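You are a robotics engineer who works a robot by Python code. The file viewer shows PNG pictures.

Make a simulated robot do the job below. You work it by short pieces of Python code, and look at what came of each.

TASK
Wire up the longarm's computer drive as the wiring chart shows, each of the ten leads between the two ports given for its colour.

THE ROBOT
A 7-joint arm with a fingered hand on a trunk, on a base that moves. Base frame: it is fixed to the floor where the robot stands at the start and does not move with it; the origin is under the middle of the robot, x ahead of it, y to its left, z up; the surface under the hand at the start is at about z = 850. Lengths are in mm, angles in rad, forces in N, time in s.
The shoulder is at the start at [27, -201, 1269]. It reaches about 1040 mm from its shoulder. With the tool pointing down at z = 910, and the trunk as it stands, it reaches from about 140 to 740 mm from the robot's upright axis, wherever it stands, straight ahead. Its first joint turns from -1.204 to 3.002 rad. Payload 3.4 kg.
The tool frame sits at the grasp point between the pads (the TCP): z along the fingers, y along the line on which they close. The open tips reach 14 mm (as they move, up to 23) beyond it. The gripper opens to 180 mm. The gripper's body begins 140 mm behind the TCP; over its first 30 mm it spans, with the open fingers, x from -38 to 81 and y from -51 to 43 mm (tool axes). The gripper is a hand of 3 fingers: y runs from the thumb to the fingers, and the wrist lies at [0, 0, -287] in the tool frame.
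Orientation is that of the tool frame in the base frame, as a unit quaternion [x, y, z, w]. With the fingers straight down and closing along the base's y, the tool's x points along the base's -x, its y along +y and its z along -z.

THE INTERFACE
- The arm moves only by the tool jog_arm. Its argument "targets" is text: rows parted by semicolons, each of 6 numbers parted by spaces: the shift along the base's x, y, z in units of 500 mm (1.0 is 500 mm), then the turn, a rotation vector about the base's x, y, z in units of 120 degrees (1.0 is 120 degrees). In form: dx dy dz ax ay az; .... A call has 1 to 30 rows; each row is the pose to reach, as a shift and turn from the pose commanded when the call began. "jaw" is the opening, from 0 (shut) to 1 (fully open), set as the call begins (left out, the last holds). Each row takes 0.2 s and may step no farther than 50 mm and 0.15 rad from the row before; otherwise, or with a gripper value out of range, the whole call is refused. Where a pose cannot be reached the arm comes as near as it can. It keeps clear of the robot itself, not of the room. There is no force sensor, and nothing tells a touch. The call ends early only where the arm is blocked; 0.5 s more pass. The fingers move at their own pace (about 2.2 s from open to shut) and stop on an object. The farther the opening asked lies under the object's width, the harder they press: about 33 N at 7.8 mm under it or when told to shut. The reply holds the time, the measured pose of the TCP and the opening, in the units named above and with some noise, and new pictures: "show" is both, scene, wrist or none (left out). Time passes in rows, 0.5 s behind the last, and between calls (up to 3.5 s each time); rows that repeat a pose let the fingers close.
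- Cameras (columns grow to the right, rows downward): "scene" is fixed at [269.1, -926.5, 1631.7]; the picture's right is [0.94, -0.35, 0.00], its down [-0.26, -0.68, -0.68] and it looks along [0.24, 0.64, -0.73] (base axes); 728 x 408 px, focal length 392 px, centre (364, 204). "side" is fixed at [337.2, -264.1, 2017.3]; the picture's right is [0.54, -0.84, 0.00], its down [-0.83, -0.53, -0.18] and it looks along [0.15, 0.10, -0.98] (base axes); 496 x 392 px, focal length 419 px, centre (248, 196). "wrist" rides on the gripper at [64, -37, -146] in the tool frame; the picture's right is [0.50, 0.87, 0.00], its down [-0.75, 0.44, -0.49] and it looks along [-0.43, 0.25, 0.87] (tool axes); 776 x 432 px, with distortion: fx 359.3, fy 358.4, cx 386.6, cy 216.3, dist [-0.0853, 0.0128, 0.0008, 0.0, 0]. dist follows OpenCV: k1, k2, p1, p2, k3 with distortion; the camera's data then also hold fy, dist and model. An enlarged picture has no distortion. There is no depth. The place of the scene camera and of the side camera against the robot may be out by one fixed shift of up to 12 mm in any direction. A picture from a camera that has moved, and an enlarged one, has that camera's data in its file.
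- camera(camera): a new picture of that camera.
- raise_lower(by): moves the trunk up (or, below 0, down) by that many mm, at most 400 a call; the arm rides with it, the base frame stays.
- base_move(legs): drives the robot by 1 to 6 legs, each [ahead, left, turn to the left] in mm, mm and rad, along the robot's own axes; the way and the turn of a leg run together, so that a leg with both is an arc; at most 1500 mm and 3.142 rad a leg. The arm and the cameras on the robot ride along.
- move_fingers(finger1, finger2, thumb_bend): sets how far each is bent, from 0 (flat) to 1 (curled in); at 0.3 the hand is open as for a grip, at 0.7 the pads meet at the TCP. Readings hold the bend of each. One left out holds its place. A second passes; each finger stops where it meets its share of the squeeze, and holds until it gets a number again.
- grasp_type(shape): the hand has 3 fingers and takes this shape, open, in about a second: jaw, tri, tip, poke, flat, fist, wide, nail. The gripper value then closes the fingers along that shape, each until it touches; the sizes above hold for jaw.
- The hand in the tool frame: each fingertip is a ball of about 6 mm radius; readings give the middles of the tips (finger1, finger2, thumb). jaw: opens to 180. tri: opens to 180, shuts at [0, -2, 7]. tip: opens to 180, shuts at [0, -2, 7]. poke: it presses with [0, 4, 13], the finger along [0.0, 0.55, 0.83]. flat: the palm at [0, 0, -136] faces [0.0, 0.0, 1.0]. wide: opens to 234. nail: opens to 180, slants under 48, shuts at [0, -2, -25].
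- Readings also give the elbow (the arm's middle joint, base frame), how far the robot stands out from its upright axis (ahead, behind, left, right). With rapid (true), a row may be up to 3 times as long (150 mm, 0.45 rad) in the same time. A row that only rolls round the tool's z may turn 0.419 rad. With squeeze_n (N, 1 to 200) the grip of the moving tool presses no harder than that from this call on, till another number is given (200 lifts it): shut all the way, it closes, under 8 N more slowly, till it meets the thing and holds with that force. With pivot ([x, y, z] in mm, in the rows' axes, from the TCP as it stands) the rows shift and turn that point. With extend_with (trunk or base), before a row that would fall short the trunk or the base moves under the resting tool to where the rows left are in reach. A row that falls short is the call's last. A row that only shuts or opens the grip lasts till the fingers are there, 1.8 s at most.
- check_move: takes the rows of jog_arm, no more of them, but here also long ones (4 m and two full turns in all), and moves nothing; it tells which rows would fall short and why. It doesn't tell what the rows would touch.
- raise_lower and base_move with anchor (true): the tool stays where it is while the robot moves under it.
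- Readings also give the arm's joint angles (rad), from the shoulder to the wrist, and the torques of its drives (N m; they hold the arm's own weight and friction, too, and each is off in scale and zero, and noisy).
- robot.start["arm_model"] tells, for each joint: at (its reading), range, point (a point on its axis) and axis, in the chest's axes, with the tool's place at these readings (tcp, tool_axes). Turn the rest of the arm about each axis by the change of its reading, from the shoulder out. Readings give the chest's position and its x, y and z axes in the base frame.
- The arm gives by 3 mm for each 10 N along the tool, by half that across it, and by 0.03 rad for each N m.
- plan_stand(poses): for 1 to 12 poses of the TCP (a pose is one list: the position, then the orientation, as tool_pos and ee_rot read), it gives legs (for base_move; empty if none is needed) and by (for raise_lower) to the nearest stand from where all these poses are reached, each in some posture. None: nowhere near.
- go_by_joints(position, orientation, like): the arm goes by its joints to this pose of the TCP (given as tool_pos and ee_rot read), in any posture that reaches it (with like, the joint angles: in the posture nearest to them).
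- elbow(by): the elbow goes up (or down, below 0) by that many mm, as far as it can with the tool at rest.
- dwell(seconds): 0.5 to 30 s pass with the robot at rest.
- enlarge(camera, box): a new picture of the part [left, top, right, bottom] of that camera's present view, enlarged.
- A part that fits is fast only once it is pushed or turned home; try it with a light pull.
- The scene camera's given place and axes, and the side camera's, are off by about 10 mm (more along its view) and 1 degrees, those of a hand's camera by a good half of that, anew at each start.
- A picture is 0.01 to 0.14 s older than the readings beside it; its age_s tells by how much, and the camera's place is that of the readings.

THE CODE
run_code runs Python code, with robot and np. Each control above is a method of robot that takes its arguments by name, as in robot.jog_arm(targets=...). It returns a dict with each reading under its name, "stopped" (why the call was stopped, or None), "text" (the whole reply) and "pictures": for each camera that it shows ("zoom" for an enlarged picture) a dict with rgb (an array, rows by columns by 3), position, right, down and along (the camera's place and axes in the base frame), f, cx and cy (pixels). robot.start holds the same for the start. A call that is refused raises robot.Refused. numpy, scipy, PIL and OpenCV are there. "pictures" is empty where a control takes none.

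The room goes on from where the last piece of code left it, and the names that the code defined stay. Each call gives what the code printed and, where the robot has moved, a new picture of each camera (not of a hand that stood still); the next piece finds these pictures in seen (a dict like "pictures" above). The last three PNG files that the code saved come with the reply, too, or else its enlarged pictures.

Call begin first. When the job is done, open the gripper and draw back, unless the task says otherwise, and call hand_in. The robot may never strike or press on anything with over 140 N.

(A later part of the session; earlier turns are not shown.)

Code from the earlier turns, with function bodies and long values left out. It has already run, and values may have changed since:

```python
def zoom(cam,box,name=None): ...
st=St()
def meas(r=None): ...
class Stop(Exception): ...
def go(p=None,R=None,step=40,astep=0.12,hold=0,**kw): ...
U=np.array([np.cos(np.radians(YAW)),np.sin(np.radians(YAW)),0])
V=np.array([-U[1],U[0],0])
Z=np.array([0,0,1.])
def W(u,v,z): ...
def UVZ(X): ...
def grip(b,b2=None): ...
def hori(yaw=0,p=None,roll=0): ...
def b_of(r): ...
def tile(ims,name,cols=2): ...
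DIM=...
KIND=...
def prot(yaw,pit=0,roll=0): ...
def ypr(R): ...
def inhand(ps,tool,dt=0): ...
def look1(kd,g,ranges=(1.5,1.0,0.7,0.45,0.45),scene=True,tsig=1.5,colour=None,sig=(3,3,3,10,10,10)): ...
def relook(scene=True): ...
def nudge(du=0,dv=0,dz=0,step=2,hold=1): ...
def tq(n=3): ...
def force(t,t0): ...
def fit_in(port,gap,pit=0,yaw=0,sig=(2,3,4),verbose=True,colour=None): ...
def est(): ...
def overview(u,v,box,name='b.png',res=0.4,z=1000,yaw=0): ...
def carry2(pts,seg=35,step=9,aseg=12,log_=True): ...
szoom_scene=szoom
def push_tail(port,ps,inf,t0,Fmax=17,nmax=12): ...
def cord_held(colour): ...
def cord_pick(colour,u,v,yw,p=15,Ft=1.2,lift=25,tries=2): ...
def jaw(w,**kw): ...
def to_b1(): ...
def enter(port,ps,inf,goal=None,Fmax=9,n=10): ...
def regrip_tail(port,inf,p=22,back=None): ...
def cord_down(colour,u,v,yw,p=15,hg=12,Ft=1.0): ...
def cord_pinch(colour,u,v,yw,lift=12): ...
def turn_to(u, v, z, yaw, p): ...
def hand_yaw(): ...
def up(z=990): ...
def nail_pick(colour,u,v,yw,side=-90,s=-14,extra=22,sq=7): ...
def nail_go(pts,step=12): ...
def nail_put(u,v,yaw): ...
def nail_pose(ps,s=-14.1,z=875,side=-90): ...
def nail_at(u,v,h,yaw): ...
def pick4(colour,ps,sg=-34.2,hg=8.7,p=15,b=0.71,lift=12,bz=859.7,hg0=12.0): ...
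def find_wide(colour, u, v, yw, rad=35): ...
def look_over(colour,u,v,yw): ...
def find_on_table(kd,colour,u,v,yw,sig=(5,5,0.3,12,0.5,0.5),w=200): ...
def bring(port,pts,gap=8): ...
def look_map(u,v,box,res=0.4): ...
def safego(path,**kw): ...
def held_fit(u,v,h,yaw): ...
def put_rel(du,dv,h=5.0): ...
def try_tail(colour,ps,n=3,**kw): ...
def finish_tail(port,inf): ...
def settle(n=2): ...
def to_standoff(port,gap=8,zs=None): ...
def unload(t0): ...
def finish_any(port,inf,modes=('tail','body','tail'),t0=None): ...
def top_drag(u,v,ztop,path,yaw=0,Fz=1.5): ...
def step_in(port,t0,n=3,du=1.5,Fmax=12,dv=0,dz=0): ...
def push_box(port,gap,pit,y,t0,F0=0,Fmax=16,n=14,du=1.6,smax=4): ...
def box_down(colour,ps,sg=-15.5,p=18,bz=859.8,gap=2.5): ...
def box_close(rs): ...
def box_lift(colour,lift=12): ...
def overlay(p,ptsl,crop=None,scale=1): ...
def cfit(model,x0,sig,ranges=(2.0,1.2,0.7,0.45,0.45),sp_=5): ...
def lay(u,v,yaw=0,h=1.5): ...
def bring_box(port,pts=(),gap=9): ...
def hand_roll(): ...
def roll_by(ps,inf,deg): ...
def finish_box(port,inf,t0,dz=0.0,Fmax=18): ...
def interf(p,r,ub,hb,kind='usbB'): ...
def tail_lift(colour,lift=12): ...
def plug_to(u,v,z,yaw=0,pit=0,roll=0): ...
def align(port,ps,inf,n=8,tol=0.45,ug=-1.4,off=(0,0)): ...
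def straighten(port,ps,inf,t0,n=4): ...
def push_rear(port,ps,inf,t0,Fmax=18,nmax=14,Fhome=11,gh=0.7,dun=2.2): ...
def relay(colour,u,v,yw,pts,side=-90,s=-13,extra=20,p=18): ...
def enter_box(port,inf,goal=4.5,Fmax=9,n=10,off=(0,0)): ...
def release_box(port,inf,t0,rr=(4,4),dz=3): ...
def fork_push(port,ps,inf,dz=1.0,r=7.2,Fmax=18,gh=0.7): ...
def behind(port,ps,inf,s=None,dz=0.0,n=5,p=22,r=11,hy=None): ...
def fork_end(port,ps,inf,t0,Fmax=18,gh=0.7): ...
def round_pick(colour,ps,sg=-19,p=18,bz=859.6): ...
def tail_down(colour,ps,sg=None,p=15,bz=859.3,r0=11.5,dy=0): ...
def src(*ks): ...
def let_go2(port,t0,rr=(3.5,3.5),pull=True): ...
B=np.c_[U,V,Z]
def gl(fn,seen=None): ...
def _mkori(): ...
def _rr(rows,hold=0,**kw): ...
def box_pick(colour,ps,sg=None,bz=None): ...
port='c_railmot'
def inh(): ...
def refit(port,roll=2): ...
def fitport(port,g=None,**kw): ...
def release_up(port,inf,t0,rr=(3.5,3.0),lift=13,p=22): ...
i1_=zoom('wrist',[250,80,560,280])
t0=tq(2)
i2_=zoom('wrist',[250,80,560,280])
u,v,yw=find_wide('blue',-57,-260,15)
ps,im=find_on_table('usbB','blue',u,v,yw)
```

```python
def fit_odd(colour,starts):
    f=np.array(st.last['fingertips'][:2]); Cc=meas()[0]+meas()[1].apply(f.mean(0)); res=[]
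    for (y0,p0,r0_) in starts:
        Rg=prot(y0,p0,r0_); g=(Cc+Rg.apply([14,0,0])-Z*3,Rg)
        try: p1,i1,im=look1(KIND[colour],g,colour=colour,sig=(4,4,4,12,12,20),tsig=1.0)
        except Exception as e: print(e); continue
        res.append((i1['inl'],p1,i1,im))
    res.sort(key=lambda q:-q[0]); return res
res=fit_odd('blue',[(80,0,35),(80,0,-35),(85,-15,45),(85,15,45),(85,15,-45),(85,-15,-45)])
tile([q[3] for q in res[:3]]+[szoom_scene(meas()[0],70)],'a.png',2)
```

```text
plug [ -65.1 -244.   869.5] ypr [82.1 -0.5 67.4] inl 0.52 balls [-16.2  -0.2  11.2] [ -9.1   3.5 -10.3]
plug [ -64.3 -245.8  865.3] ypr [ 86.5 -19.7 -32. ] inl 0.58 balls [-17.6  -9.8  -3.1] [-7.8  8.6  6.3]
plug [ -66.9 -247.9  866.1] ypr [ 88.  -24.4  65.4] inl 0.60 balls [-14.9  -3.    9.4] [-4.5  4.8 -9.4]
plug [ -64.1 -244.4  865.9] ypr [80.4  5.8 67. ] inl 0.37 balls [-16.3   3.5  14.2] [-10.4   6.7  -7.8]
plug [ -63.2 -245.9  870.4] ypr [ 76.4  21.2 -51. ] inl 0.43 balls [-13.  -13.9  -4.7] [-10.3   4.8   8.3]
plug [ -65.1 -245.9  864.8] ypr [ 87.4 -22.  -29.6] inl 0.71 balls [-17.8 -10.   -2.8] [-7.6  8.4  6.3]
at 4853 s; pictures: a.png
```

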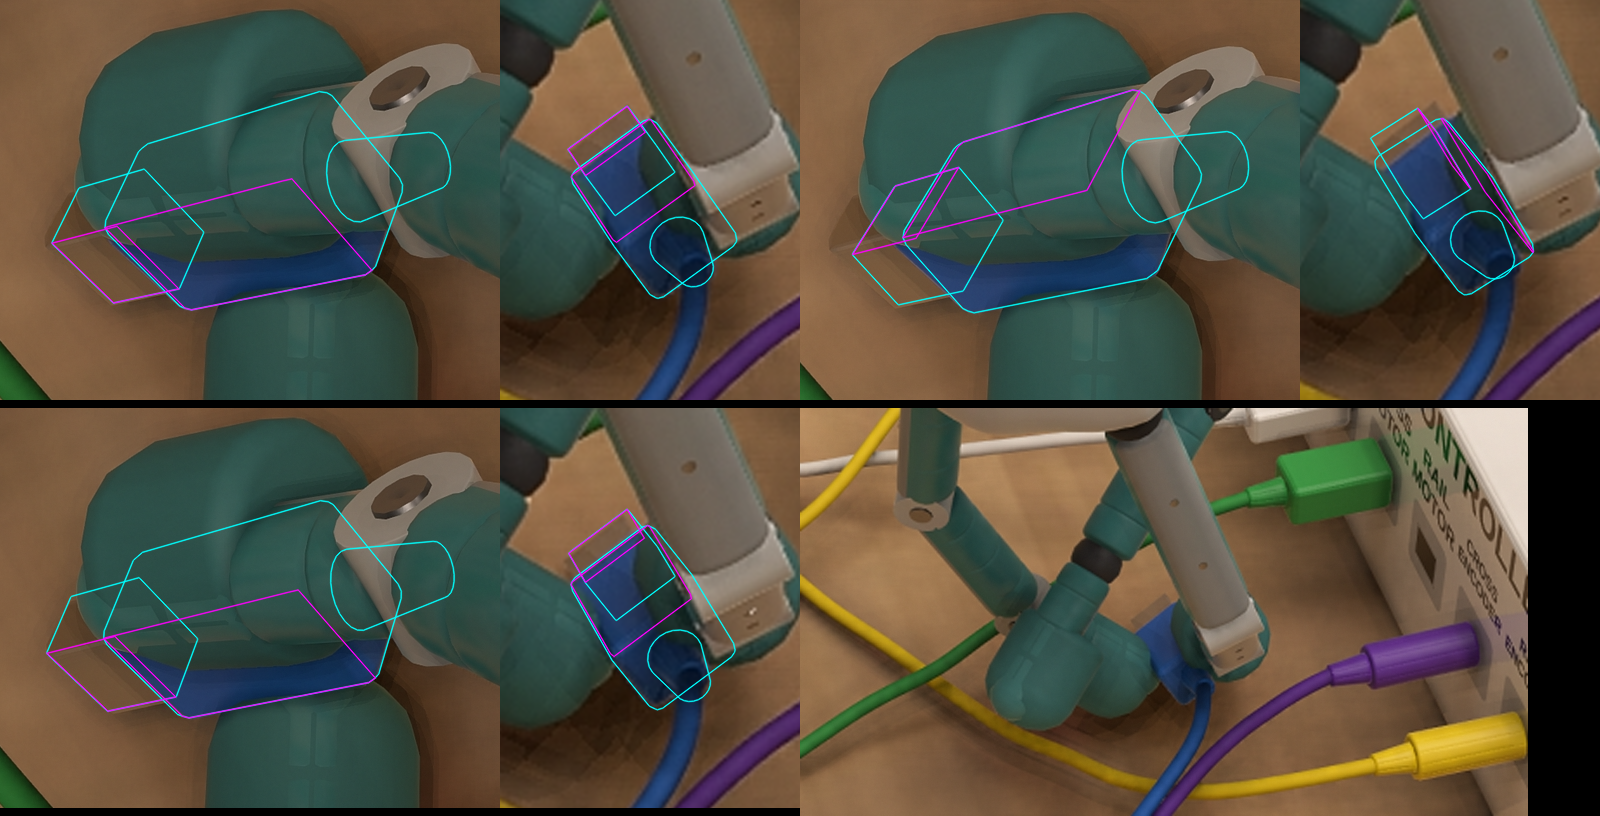

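```python
_,ps,inf,_=res[0]; st.H=inhand(ps,meas(),inf['dt'])
def hand_for(u,v,z,yaw,pit,roll):
    Rh=prot(yaw,pit,roll)*st.H[1].inv(); return W(u,v,z)-Rh.apply(st.H[0]),Rh
for q in ((45,-10,-12),(45,-5,-20),(45,-15,-15),(45,0,0)):
    p_,R_=hand_for(-70,-252,868,*q); print(q,(R_.apply([0,0,1])@B).round(2),'wrist',UVZ(p_+R_.apply([0,0,-287])).round(0),'cam',UVZ(p_+R_.apply([64,-37,-146])).round(0),'balls',[UVZ(p_+R_.apply(f)).round(0) for f in st.last['fingertips']])
```

```text
(45, -10, -12) [ 0.26  0.27 -0.93] wrist [-152. -339. 1149.] cam [ -95. -370. 1004.] balls [array([ -75., -272.,  870.]), array([ -81., -250.,  874.]), array([-137., -255.,  909.])]
(45, -5, -20) [ 0.4   0.24 -0.88] wrist [-194. -331. 1136.] cam [-114. -366. 1003.] balls [array([ -75., -272.,  870.]), array([ -82., -250.,  872.]), array([-142., -255.,  898.])]
(45, -15, -15) [ 0.23  0.18 -0.96] wrist [-143. -312. 1158.] cam [ -90. -357. 1015.] balls [array([ -75., -271.,  873.]), array([ -81., -250.,  874.]), array([-136., -252.,  911.])]
(45, 0, 0) [ 0.24  0.51 -0.83] wrist [-147. -410. 1118.] cam [ -94. -402.  968.] balls [array([ -75., -272.,  865.]), array([ -81., -251.,  874.]), array([-136., -265.,  909.])]
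at 4853 s; pictures: none, as the robot has not moved
```

```python
q=(45,-6,-16)
p_,R_=hand_for(-70,-252,869,*q); safego([(p_,R_)],step=5,astep=0.05)
t0=tq(3)
for z in (864,861.5,860,858.8,857.8):
    p_,R_=hand_for(-70,-252,z,*q); go(st.p+p_-est(),R_,step=3); F=force(tq(2),t0); print(z,F.round(1))
    if F[2]<-1.2: break
grip(b_of(10)); grip(b_of(15)); grip(b_of(20)); i1_=zoom('wrist',[250,80,560,280]); go(st.p+Z*25,step=6); go(st.p+Z*25-U*10,hori(35,18),step=10)
grip(b_of(32)); u,v,yw=find_wide('blue',-70,-252,45); ps,im=find_on_table('usbB','blue',u,v,yw); tile([i1_,im],'a.png',2)
```

```text
864 [ 0.2 -0.3 -0.9]
861.5 [-1.1 -0.3  0.2]
860 [ 0.9  0.  -1.4]
blobs [[51.0, -18.0, -247.0, 36.0]]
blue at [ -18.6 -247.8  857. ] yaw 34.7 inl 0.77 score 612
at 4870 s; pictures: scene, wrist, side, a.png
```

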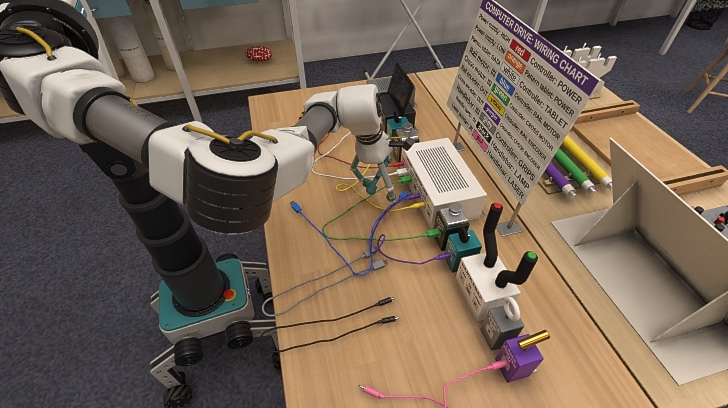

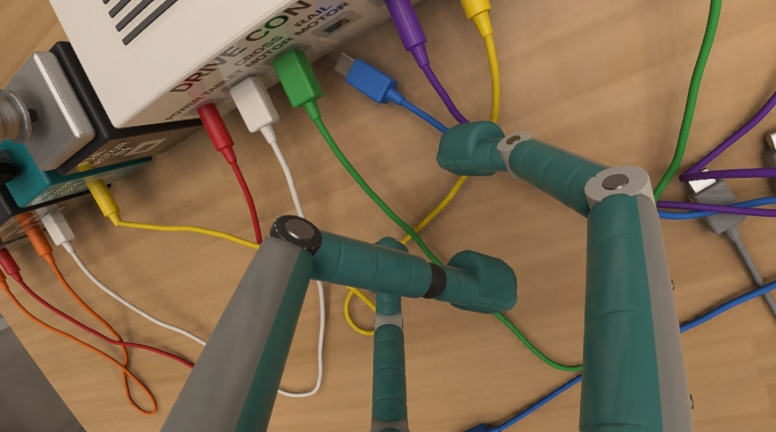

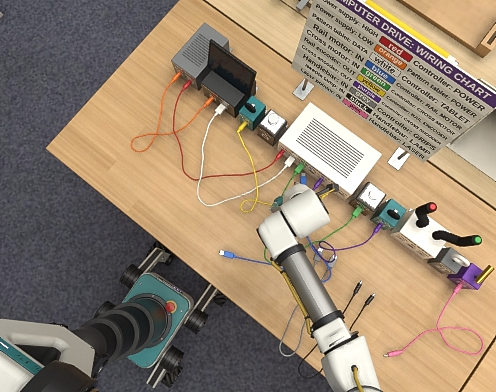

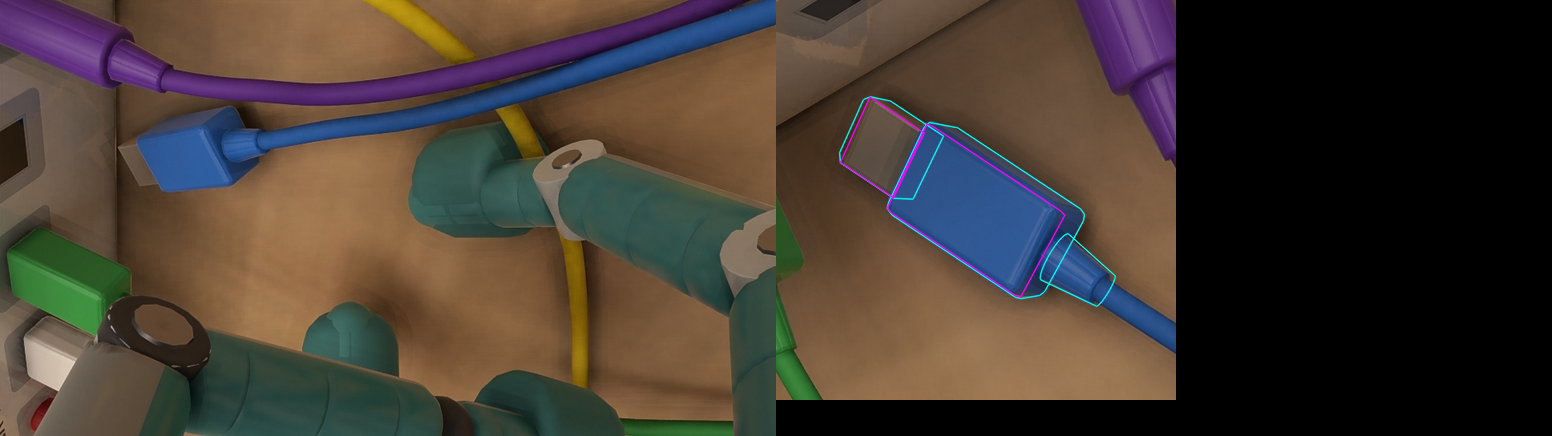

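```python
turn_to(-65,-268,935,15,18)
ps=tail_down('blue',ps,p=18,sg=-33.5,bz=859.6,dy=-20,r0=12.5); grip(b_of(9)); grip(0.70); print(st.last['fingertips'][:2])
i1_=zoom('wrist',[250,80,560,280])
nudge(0,0,1.2,hold=0); t0=tq(2)
go(st.p-U*40-V*6,step=4,hold=1); print(force(tq(2),t0).round(1),st.last['fingertips'][:2])
i2_=zoom('wrist',[250,80,560,280]); tile([i1_,i2_],'a.png',2)
```

```text
blue at [ -22.  -247.3  857.1] yaw 34.7 inl 0.82 score 518
blue at [ -20.  -247.4  856.1] yaw 37.3 inl 0.79 score 515
  balls [[-40.8, -8.4, 2.8], [-34.3, 12.1, 2.4]] mid [-37.6   1.8   2.6] bz 860.1
blue at [ -21.3 -245.5  856.2] yaw 37.3 inl 0.78 score 529
  balls [[-40.8, -9.5, 3.0], [-34.3, 10.9, 2.6]] mid [-37.6   0.7   2.8] bz 860.0
[[6.6, 2.7, 8.3], [-5.9, 2.9, 6.3]]
[-1.7 -0.1 -2.7] [[4.9, 2.3, 7.6], [-4.7, 2.7, 6.6]]
at 4890 s; pictures: scene, wrist, side, a.png
```

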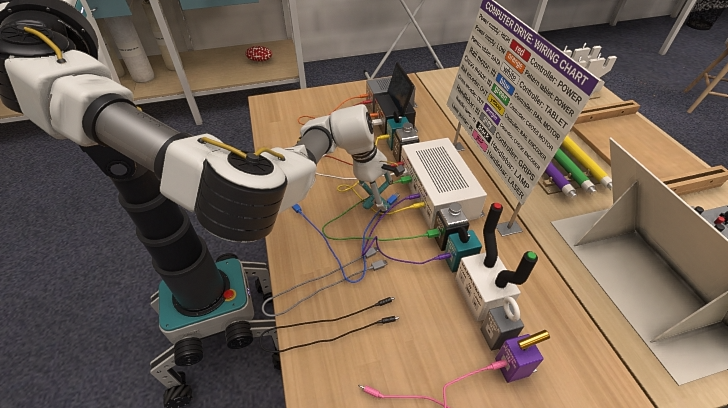

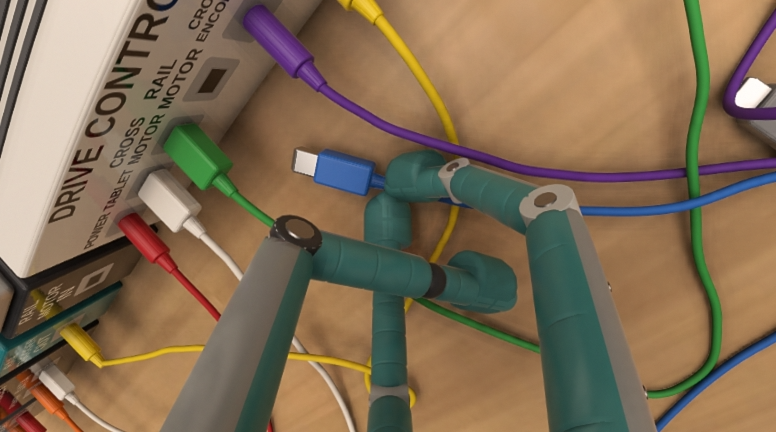

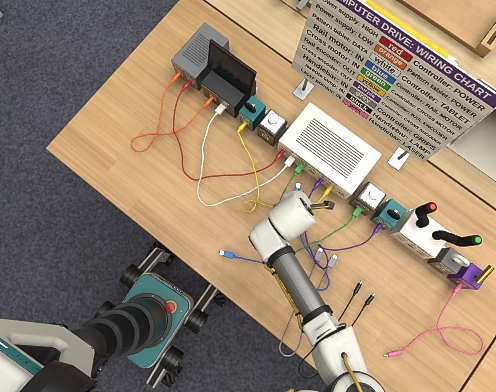

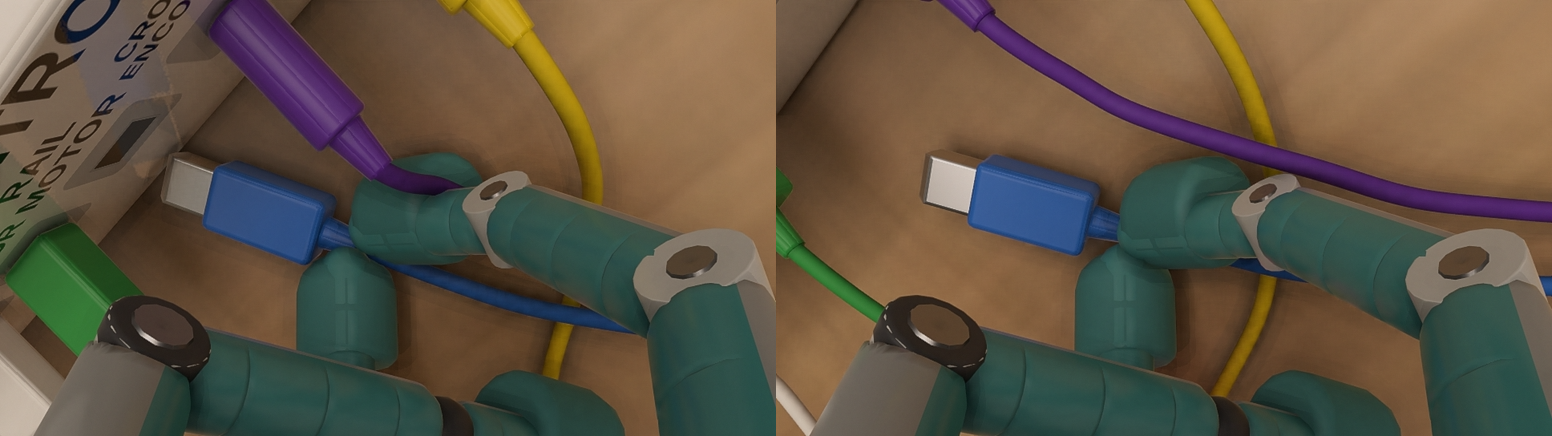

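```python
go(st.p+Z*1.0,step=1); grip(b_of(9)); grip(b_of(13)); go(st.p+Z*25,step=6); go(st.p+Z*20,hori(33,16),step=10,astep=0.06)
grip(b_of(30)); u,v,yw=find_wide('blue',-62,-252,40); ps,im=find_on_table('usbB','blue',u,v,yw)
ps=tail_down('blue',ps,p=16,sg=-32.5,bz=859.5); grip(b_of(9)); print(st.last['fingertips'][:2]); grip(0.71); print(st.last['fingertips'][:2]); ps2,ims=tail_lift('blue',lift=9)
tile(st.dbg+ims,'a.png',2)
```

```text
blobs [[9.0, -62.0, -243.0, 42.0]]
blue at [ -61.8 -244.3  856.3] yaw 40.4 inl 0.77 score 558
blue at [ -60.5 -244.9  856.4] yaw 40.2 inl 0.76 score 548
blue at [ -61.2 -244.   857.2] yaw 41.8 inl 0.77 score 578
  balls [[-36.1, -11.0, 2.1], [-35.4, 11.7, 2.4]] mid [-35.7   0.3   2.2] bz 859.8
[[8.9, 5.3, 7.4], [-10.1, 6.1, 6.6]]
[[6.3, 1.2, 7.5], [-6.2, 1.1, 6.8]]
plug [ -56.4 -240.8  867. ] ypr [40.8 -5.3 -0. ] inl 0.77 balls [-35.4  -6.6  -0.4] [-35.2   6.3  -0.3]
frac 0.92 relyaw 0.6 [[6.2, 2.4, 6.9], [-6.7, 2.3, 6.9]]
at 4910 s; pictures: scene, wrist, side, a.png
```

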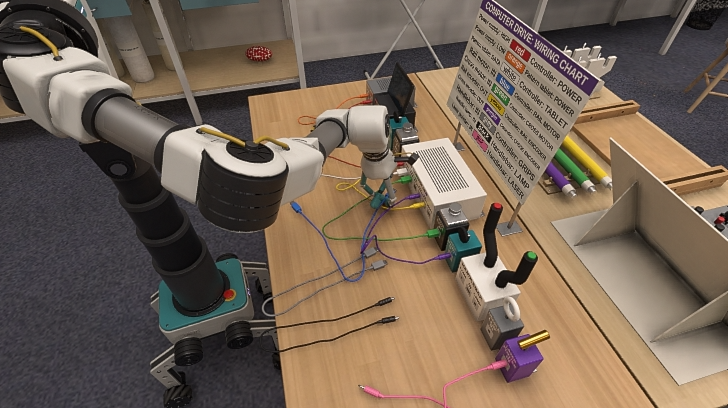

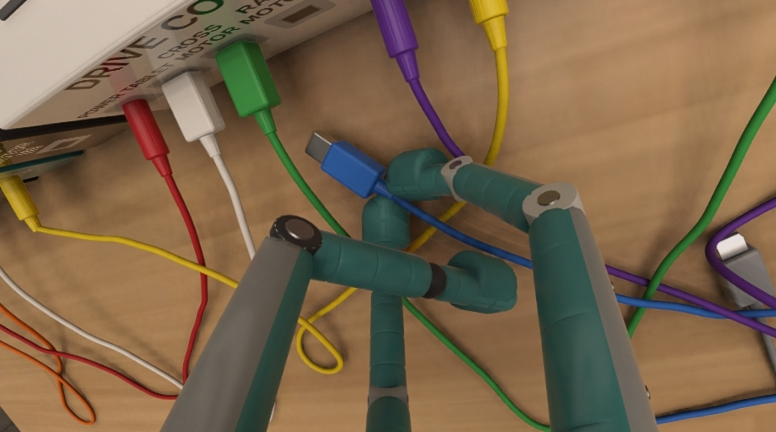

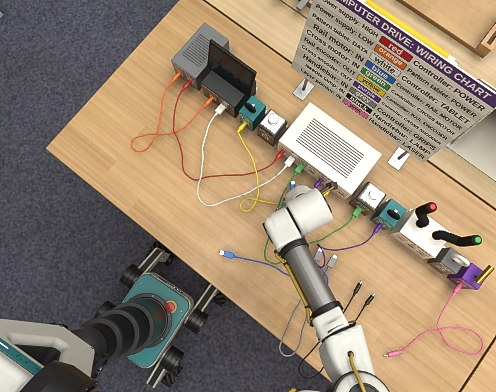

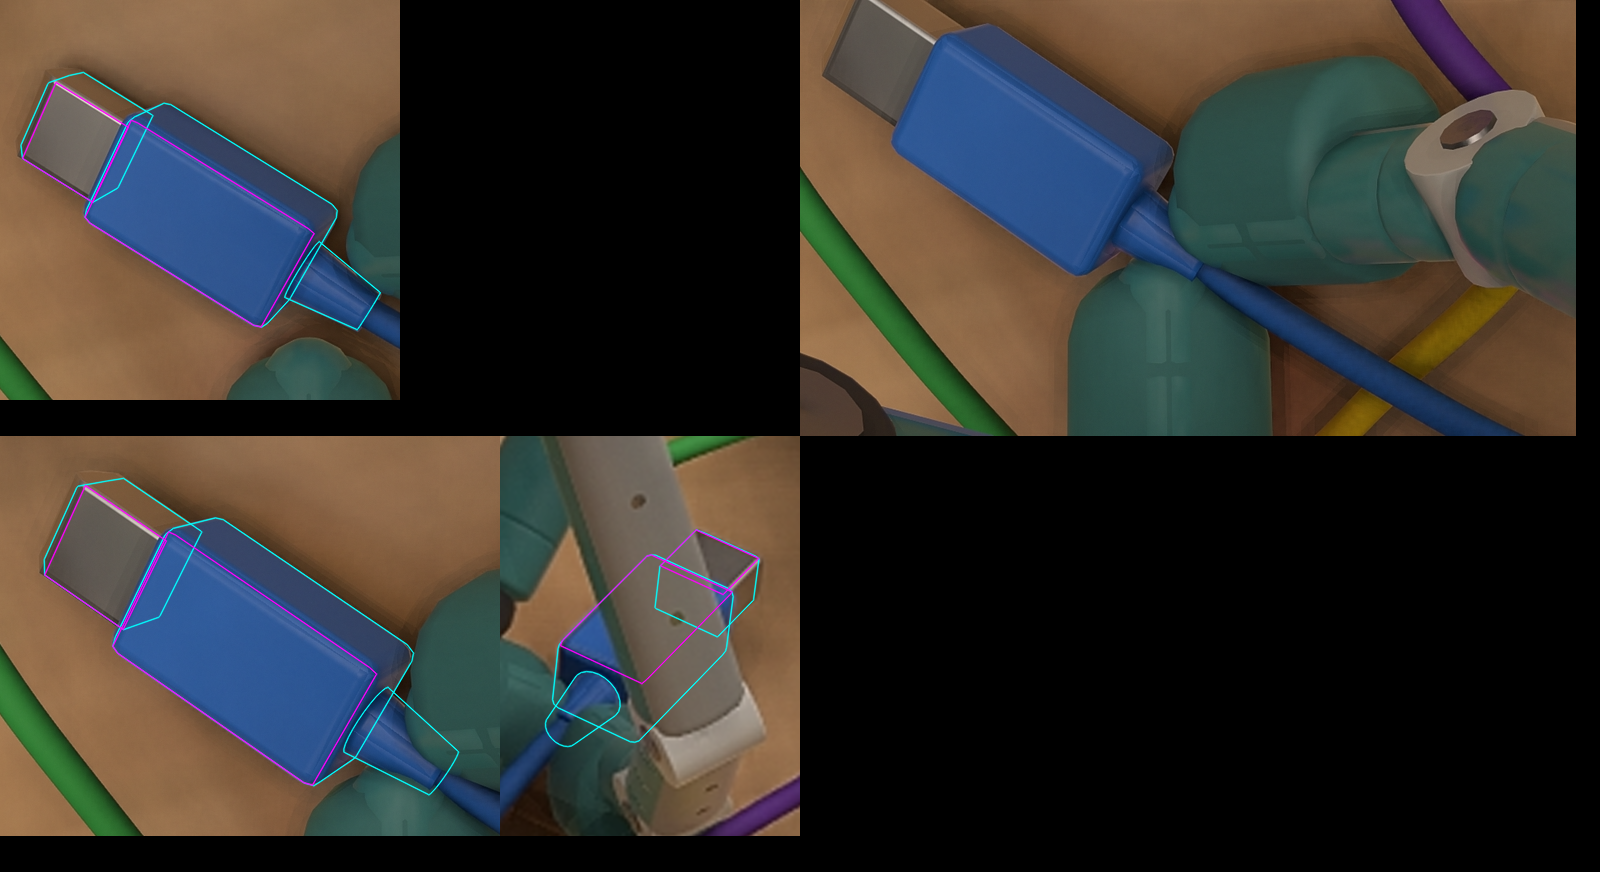

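```python
ps=ps2
carry2([(-54,-250,866,25),(-52,-258,867,10),(-50,-260,868,2)],seg=20,step=5,aseg=8); inh()
carry2([(-48,-260,889,0)],seg=10,step=5); inh()
ps,im=relook(); tile([im],'a.png',1)
```

```text
relyaw [0.5, -0.0, -0.4, -0.7, -0.7]
plug [ -51. -262.  871.] [ 1.8 -5.3  0.7] H [  0.1 -30.9  19.1] [[5.7, 2.5, 7.7], [-5.9, 2.3, 6.9]] [259.1, -505.6, 1265.9]
relyaw [-0.6, -0.5, -0.5]
plug [ -49. -261.  892.] [ 0.1 -4.8  1.3] H [  0.  -31.1  18.9] [[5.7, 2.5, 7.7], [-5.9, 2.3, 6.9]] [259.0, -506.4, 1277.0]
plug [ -47.3 -262.   891.4] ypr [-0.  -4.6  1.1] inl 0.78 balls [-35.3  -6.1  -1.1] [-35.5   5.5  -0.5]
at 4919 s; pictures: scene, wrist, side, a.png
```

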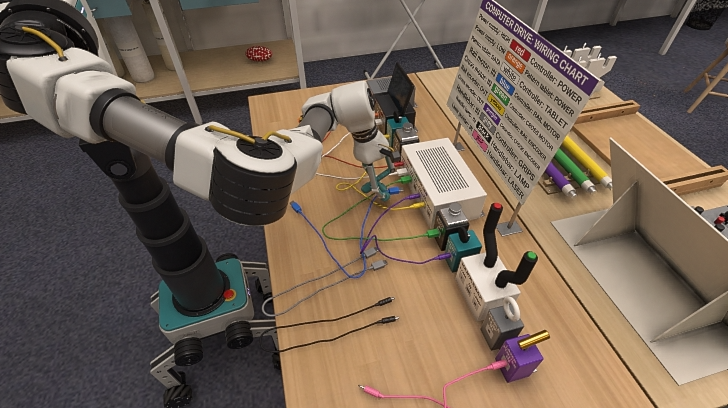

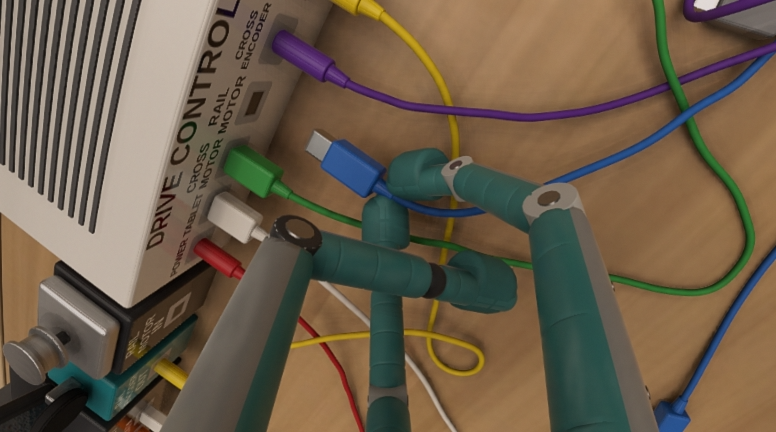

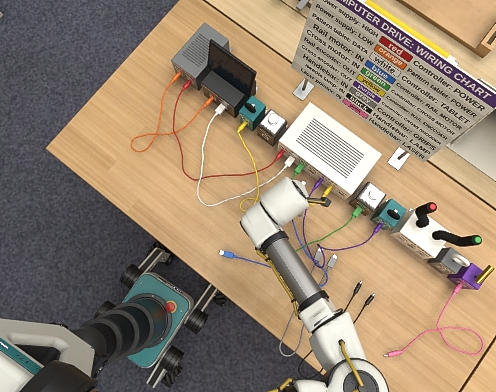

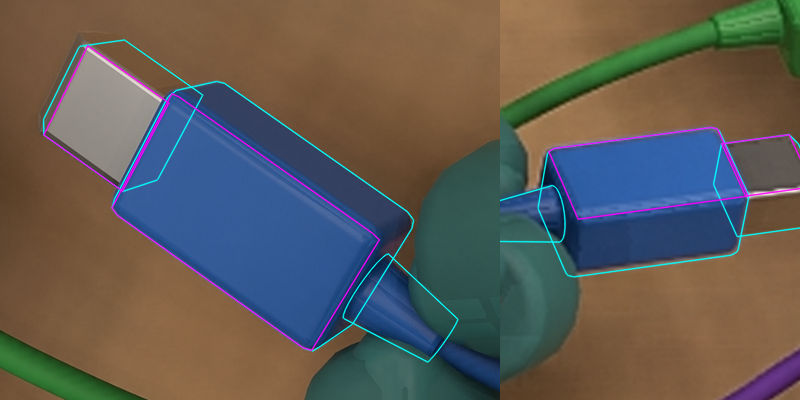

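```python
ps,inf,im=to_standoff(port,gap=8); ps,inf,ims=align(port,ps,inf,ug=-1.8); print(st.last['fingertips'][:2])
tile([im]+ims[-1:],'a.png',1)
```

```text
tip [-6.3  0.3 -0.9] root [-18.1   0.3  -0.7] ypr [-0.  -1.   2.3] inl 0.86 ncc 0.80 dt [ 0.9 -0.3  0.4] [0.1 0.2] balls [-35.4  -5.9  -1.8] [-35.6   5.7  -1.4]
tip [-3.7 -1.1  0.7] root [-15.5  -1.    0.7] ypr [-0.6  0.1  2.1] inl 0.81 ncc 0.80 dt [ 1.  -0.3  0.5] [0.1 0.2] balls [-35.5  -6.1  -1.2] [-35.8   5.5  -0.8]
tip [-2.5  0.8  0.3] root [-14.4   0.8   0.4] ypr [-0.4 -0.4  2. ] inl 0.83 ncc 0.82 dt [ 0.4 -0.7  0.1] [0.1 0.2] balls [-35.4  -6.   -1.5] [-35.7   5.6  -1.1]
tip [-2.3  0.4 -0.3] root [-14.2   0.5  -0.1] ypr [-0.3 -0.8  2. ] inl 0.83 ncc 0.80 dt [ 0.6 -0.6 -0. ] [0.1 0.2] balls [-35.3  -6.   -1.6] [-35.6   5.6  -1.3]
tip [-1.4 -0.8 -0.7] root [-13.3  -0.8  -0.5] ypr [-0.2 -1.   2.4] inl 0.79 ncc 0.80 dt [ 1.8 -1.7 -0.5] [0.1 0.2] balls [-35.3  -6.   -1.5] [-35.6   5.6  -1.2]
tip [-1.6 -0.3  0.6] root [-13.4  -0.2   0.7] ypr [-0.4 -0.5  2. ] inl 0.81 ncc 0.78 dt [ 0.8 -1.4 -0.2] [0.1 0.2] balls [-35.4  -6.1  -1.3] [-35.7   5.5  -0.9]
tip [-1.2  0.4  0.2] root [-13.1   0.4   0.4] ypr [-0.3 -0.8  2.1] inl 0.81 ncc 0.82 dt [ 0.9 -1.2 -0.3] [0.1 0.2] balls [-35.4  -6.1  -1.4] [-35.6   5.6  -1. ]
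[[5.7, 2.5, 7.7], [-5.9, 2.3, 6.9]]
at 4925 s; pictures: scene, wrist, side, a.png
```

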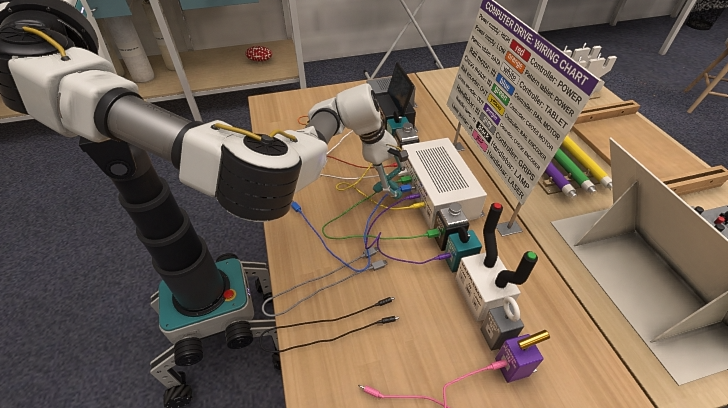

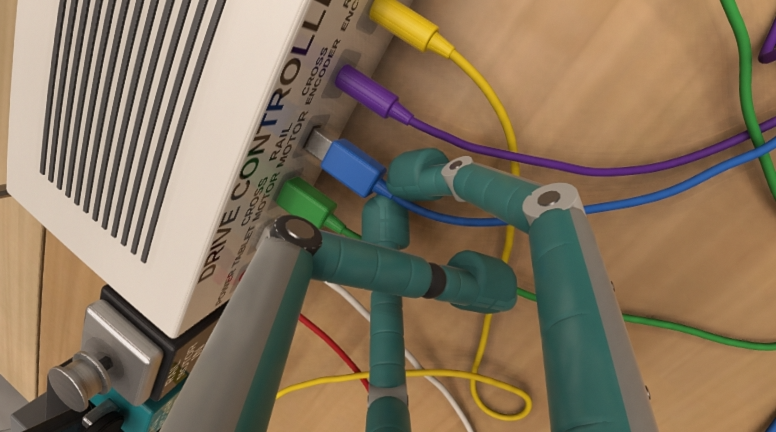

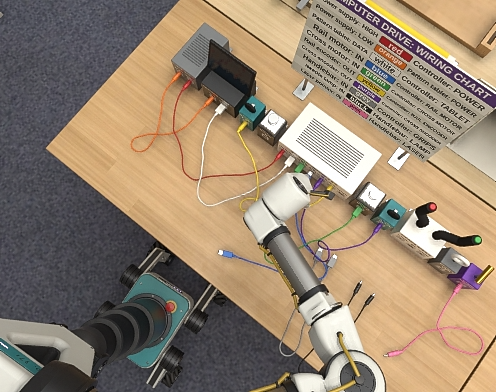

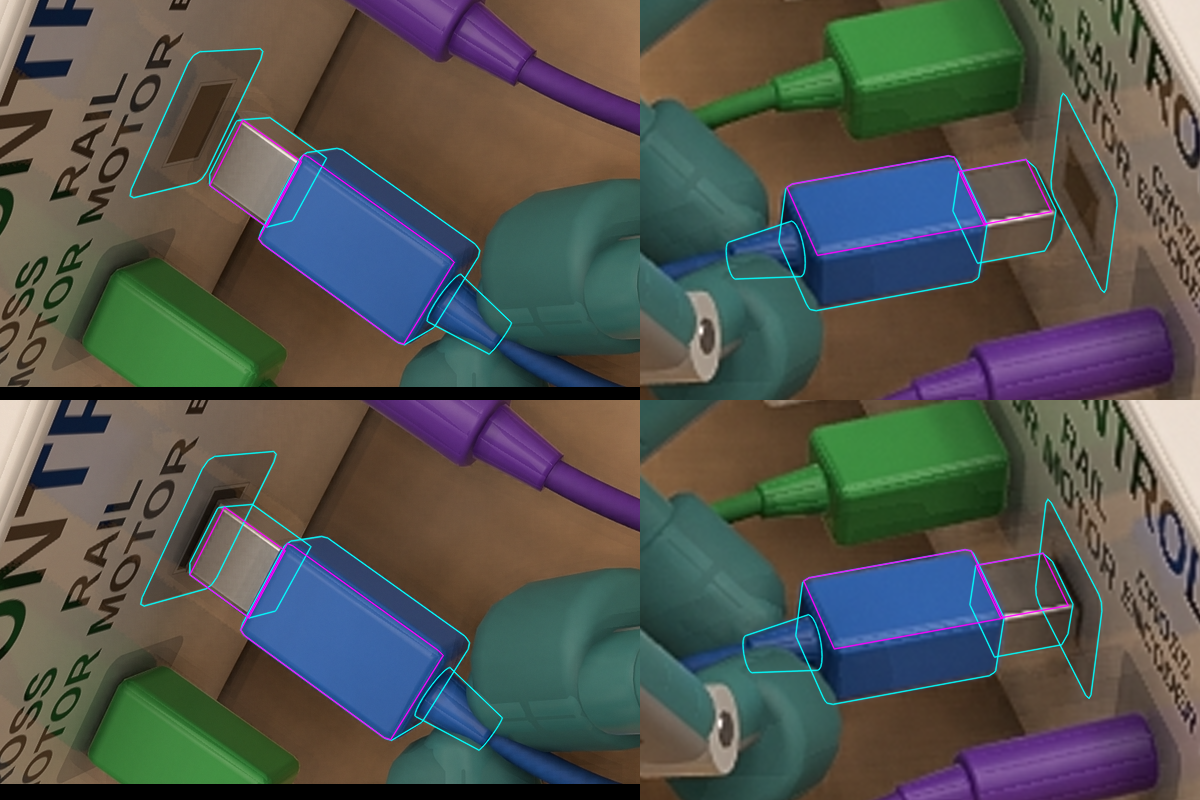

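```python
def enter_t(port,inf,goal=6.0,Fmax=9,n=10,off=(0,0)):
    d=DIM[KIND[st.colour]]; t0=tq(3); st.t0=t0; ims=[]
    for k in range(8):
        t=inf['tip']-np.array([0,off[0],off[1]])
        if t[0]>1.4: break
        c=0.5 if t[0]<0.0 else 0; nudge(1.3,-c*t[1],-c*t[2],step=1); F=force(tq(2),t0)
        ps,inf,im=fitport(port,sig=(1.5,.7,.7,2,2,2)); print('     F',F.round(1),st.last['fingertips'][:2]); ims.append(im); st.inf=inf
        if (F[0]>3.0 and inf['tip'][0]<0.3) or F[0]>6 or max(abs(ypr(ps[1])[:2]))>6: tile(ims[-2:],'a.png',1); raise Stop('not entering')
    gap=d['ml']-inf['tip'][0]; y,pit,_=ypr(ps[1])
    for k in range(n):
        L=gap+33; nudge(1.5,np.clip(L*np.radians(y)*0.5,-1,1),np.clip(L*np.radians(pit)*0.4,-.8,.8),step=1); F=force(tq(2),t0); f=st.last['fingertips'][:2]
        ps,inf,im=fit_in(port,gap-0.8,pit,y,sig=(1.5,2,3)); ims.append(im); print('     F',F.round(1),f); st.inf=inf
        gap,pit,y=inf['gap'],inf['pit'],inf['yaw']; sb=np.max([q[0] for q in inf['balls']])
        if F[0]>Fmax or abs(pit)>6 or abs(y)>6 or d['ml']-gap>goal or sb>-29: break
    return ps,inf,ims,t0
ps,inf,ims,t0=enter_t(port,inf,goal=6.0); tile(ims[-2:],'a.png',1)
```

```text
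tip [-0.1  0.3  0.3] root [-11.9   0.8   0.4] ypr [-2.3 -0.6  2.2] inl 0.84 ncc 0.81 dt [ 0.2 -0.6  0.3] [0.  0.2] balls [-35.3  -6.2  -1. ] [-36.    5.4  -0.7]
     F [ 0.6  0.4 -0.4] [[5.7, 2.5, 7.7], [-5.9, 2.3, 6.9]]
tip [0.1 0.4 0.3] root [-11.7   0.6   0.6] ypr [-1.  -1.8  2.2] inl 0.85 ncc 0.81 dt [1.5 0.3 0.6] [0.1 0.2] balls [-35.2  -6.   -1.8] [-35.6   5.6  -1.5]
     F [ 0.5 -0.3 -0.3] [[5.7, 2.5, 7.7], [-5.9, 2.3, 6.9]]
tip [0.6 0.  0.7] root [-11.3   0.3   0.8] ypr [-1.3 -0.7  2.2] inl 0.93 ncc 0.80 dt [ 1.  -0.7  0.3] [0.  0.2] balls [-34.7  -6.4  -1.1] [-36.6   6.4  -1.6]
     F [ 1.8  0.3 -0.2] [[5.7, 2.5, 7.7], [-7.1, 3.8, 7.2]]
tip [1.3 0.2 0.3] root [-10.6   0.6   0.4] ypr [-2.4 -0.4  2. ] inl 0.91 ncc 0.79 dt [ 0.  -0.6  0.4] [0.  0.2] balls [-35.6  -7.3  -0.5] [-36.3   6.2  -1.1]
     F [ 3.   0.5 -0.3] [[6.4, 3.8, 7.1], [-7.1, 3.8, 7.2]]
tip [1.9 0.1 0.4] root [-9.9  0.5  0.3] ypr [-2.1  0.4  2.1] inl 0.93 ncc 0.80 dt [ 1.2 -1.1  1.1] [0.1 0.2] balls [-35.1  -7.3  -0.3] [-36.2   5.8  -1. ]
     F [ 3.5  0.1 -0.1] [[6.4, 3.8, 7.1], [-6.7, 4.3, 7.1]]
gap 9.5 depth 2.3 yaw -1.0 pit -0.0 roll 1.5 off [0.  0.3] inl 0.92 ncc 0.80 score 1077 dt [ 0.9 -0.3  0.5] balls [-35.5  -6.6  -0.9] [-35.9   6.3  -1.4]
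     F [ 4.  -0.1  0.2] [[5.8, 4.8, 6.9], [-7.1, 4.9, 7.0]]
gap 9.2 depth 2.7 yaw -0.9 pit 0.6 roll 1.5 off [0.  0.2] inl 0.93 ncc 0.81 score 1073 dt [ 0.9 -0.3  0.7] balls [-35.   -6.5  -0.8] [-35.5   6.4  -1.3]
     F [4.6 0.5 0.1] [[5.8, 4.8, 6.9], [-7.1, 4.9, 7.0]]
gap 6.9 depth 5.0 yaw -0.8 pit 0.1 roll 1.6 off [-0.   0.3] inl 0.92 ncc 0.78 score 1081 dt [0.9 0.1 0.2] balls [-35.3  -6.7  -0.8] [-35.7   6.2  -1.3]
     F [ 3.9  0.2 -0.7] [[5.8, 4.8, 6.9], [-7.1, 4.9, 7.0]]
gap 6.7 depth 5.2 yaw -0.8 pit 0.7 roll 1.7 off [0.1 0.2] inl 0.92 ncc 0.78 score 1077 dt [ 1.2 -0.2  0.4] balls [-36.1  -6.8  -1.2] [-35.    6.2  -1.2]
     F [ 6.2  0.5 -1. ] [[5.9, 6.4, 6.9], [-7.1, 4.9, 7.0]]
gap 6.3 depth 5.6 yaw 0.8 pit 0.9 roll 1.9 off [-0.1  0.2] inl 0.92 ncc 0.78 score 1082 dt [ 1.  -0.1 -0.1] balls [-35.5  -6.6  -1.3] [-35.1   6.5  -1.1]
     F [ 7.5 -0.2 -0.2] [[5.6, 7.0, 7.3], [-7.5, 6.4, 6.8]]
gap 6.1 depth 5.8 yaw -0.3 pit 0.8 roll 1.7 off [-0.   0.2] inl 0.93 ncc 0.75 score 1075 dt [ 0.5  0.  -0.7] balls [-34.9  -6.5  -1.1] [-34.8   6.6  -0.9]
     F [ 8.2  0.1 -0.2] [[5.6, 7.0, 7.3], [-7.5, 6.4, 6.8]]
gap 5.7 depth 6.1 yaw 0.3 pit 1.6 roll 2.0 off [0.  0.1] inl 0.93 ncc 0.78 score 1073 dt [ 0.  -1.   0.2] balls [-35.2  -6.6  -0.4] [-35.    5.9  -1.7]
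     F [ 9.   0.1 -0.5] [[5.8, 7.6, 6.3], [-6.8, 7.6, 7.2]]
at 4942 s; pictures: scene, wrist, side, a.png
```

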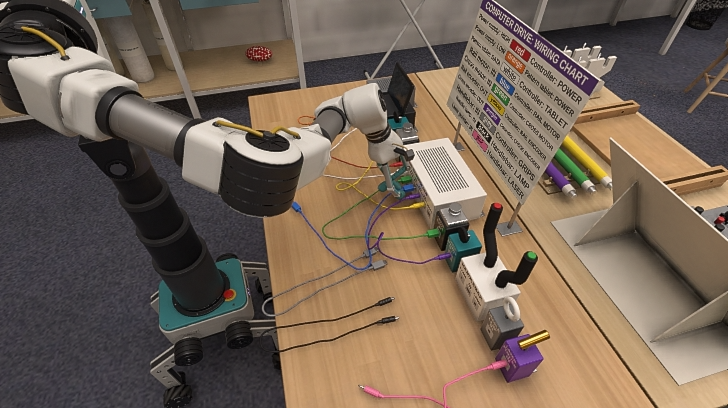

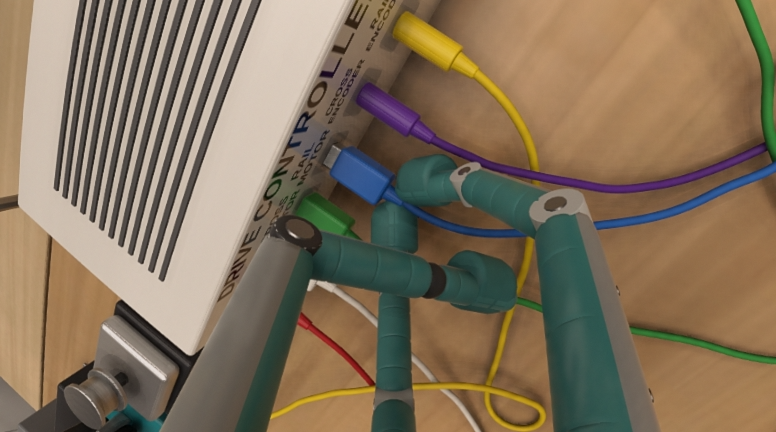

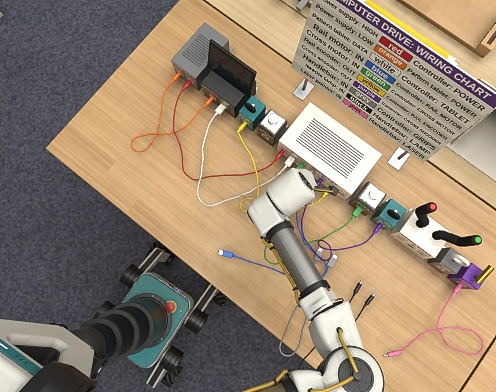

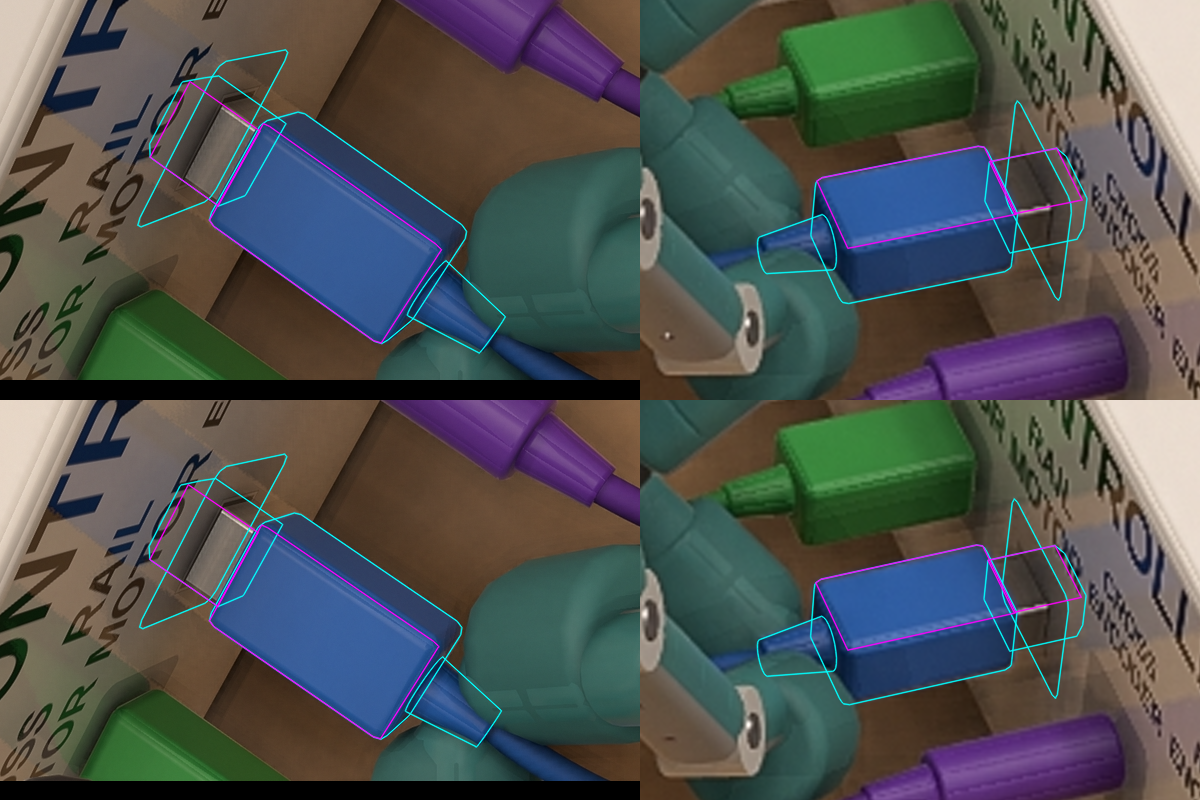

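```python
ps,inf,ims=push_rear(port,ps,inf,t0,Fmax=18,gh=0.7,dun=1.8); tile(ims[-2:],'a.png',1)
```

```text
gap 5.2 depth 6.6 yaw -0.4 pit 2.0 roll 1.7 off [0.1 0.1] inl 0.92 ncc 0.80 score 1078 dt [-0.1 -2.2 -0.1] balls [-35.3  -6.7  -0.3] [-35.    5.5  -0.8]
     F [10.7  0.5 -0.5] [[5.5, 8.9, 6.9], [-6.7, 8.4, 7.2]]
gap 4.7 depth 7.1 yaw 0.5 pit 2.2 roll 1.9 off [0.1 0.1] inl 0.92 ncc 0.79 score 1069 dt [ 0.3 -1.   0.8] balls [-35.   -7.2  -0.6] [-34.9   6.   -0.9]
     F [11.4  0.6  0.2] [[6.2, 9.9, 7.0], [-7.0, 9.7, 6.9]]
gap 0.6 depth 11.2 yaw 0.5 pit -4.2 roll 1.3 off [-0.   0.4] inl 0.96 ncc 0.77 score 1077 dt [ 2.  -0.4 -0.5] balls [-31.5  -7.   -4.3] [-31.3   5.6  -4.7]
     F [21.5 -0.8  4. ] [[6.5, -2.1, 6.5], [-6.1, -2.3, 6.6]]
at 4946 s; pictures: scene, wrist, side, a.png
```

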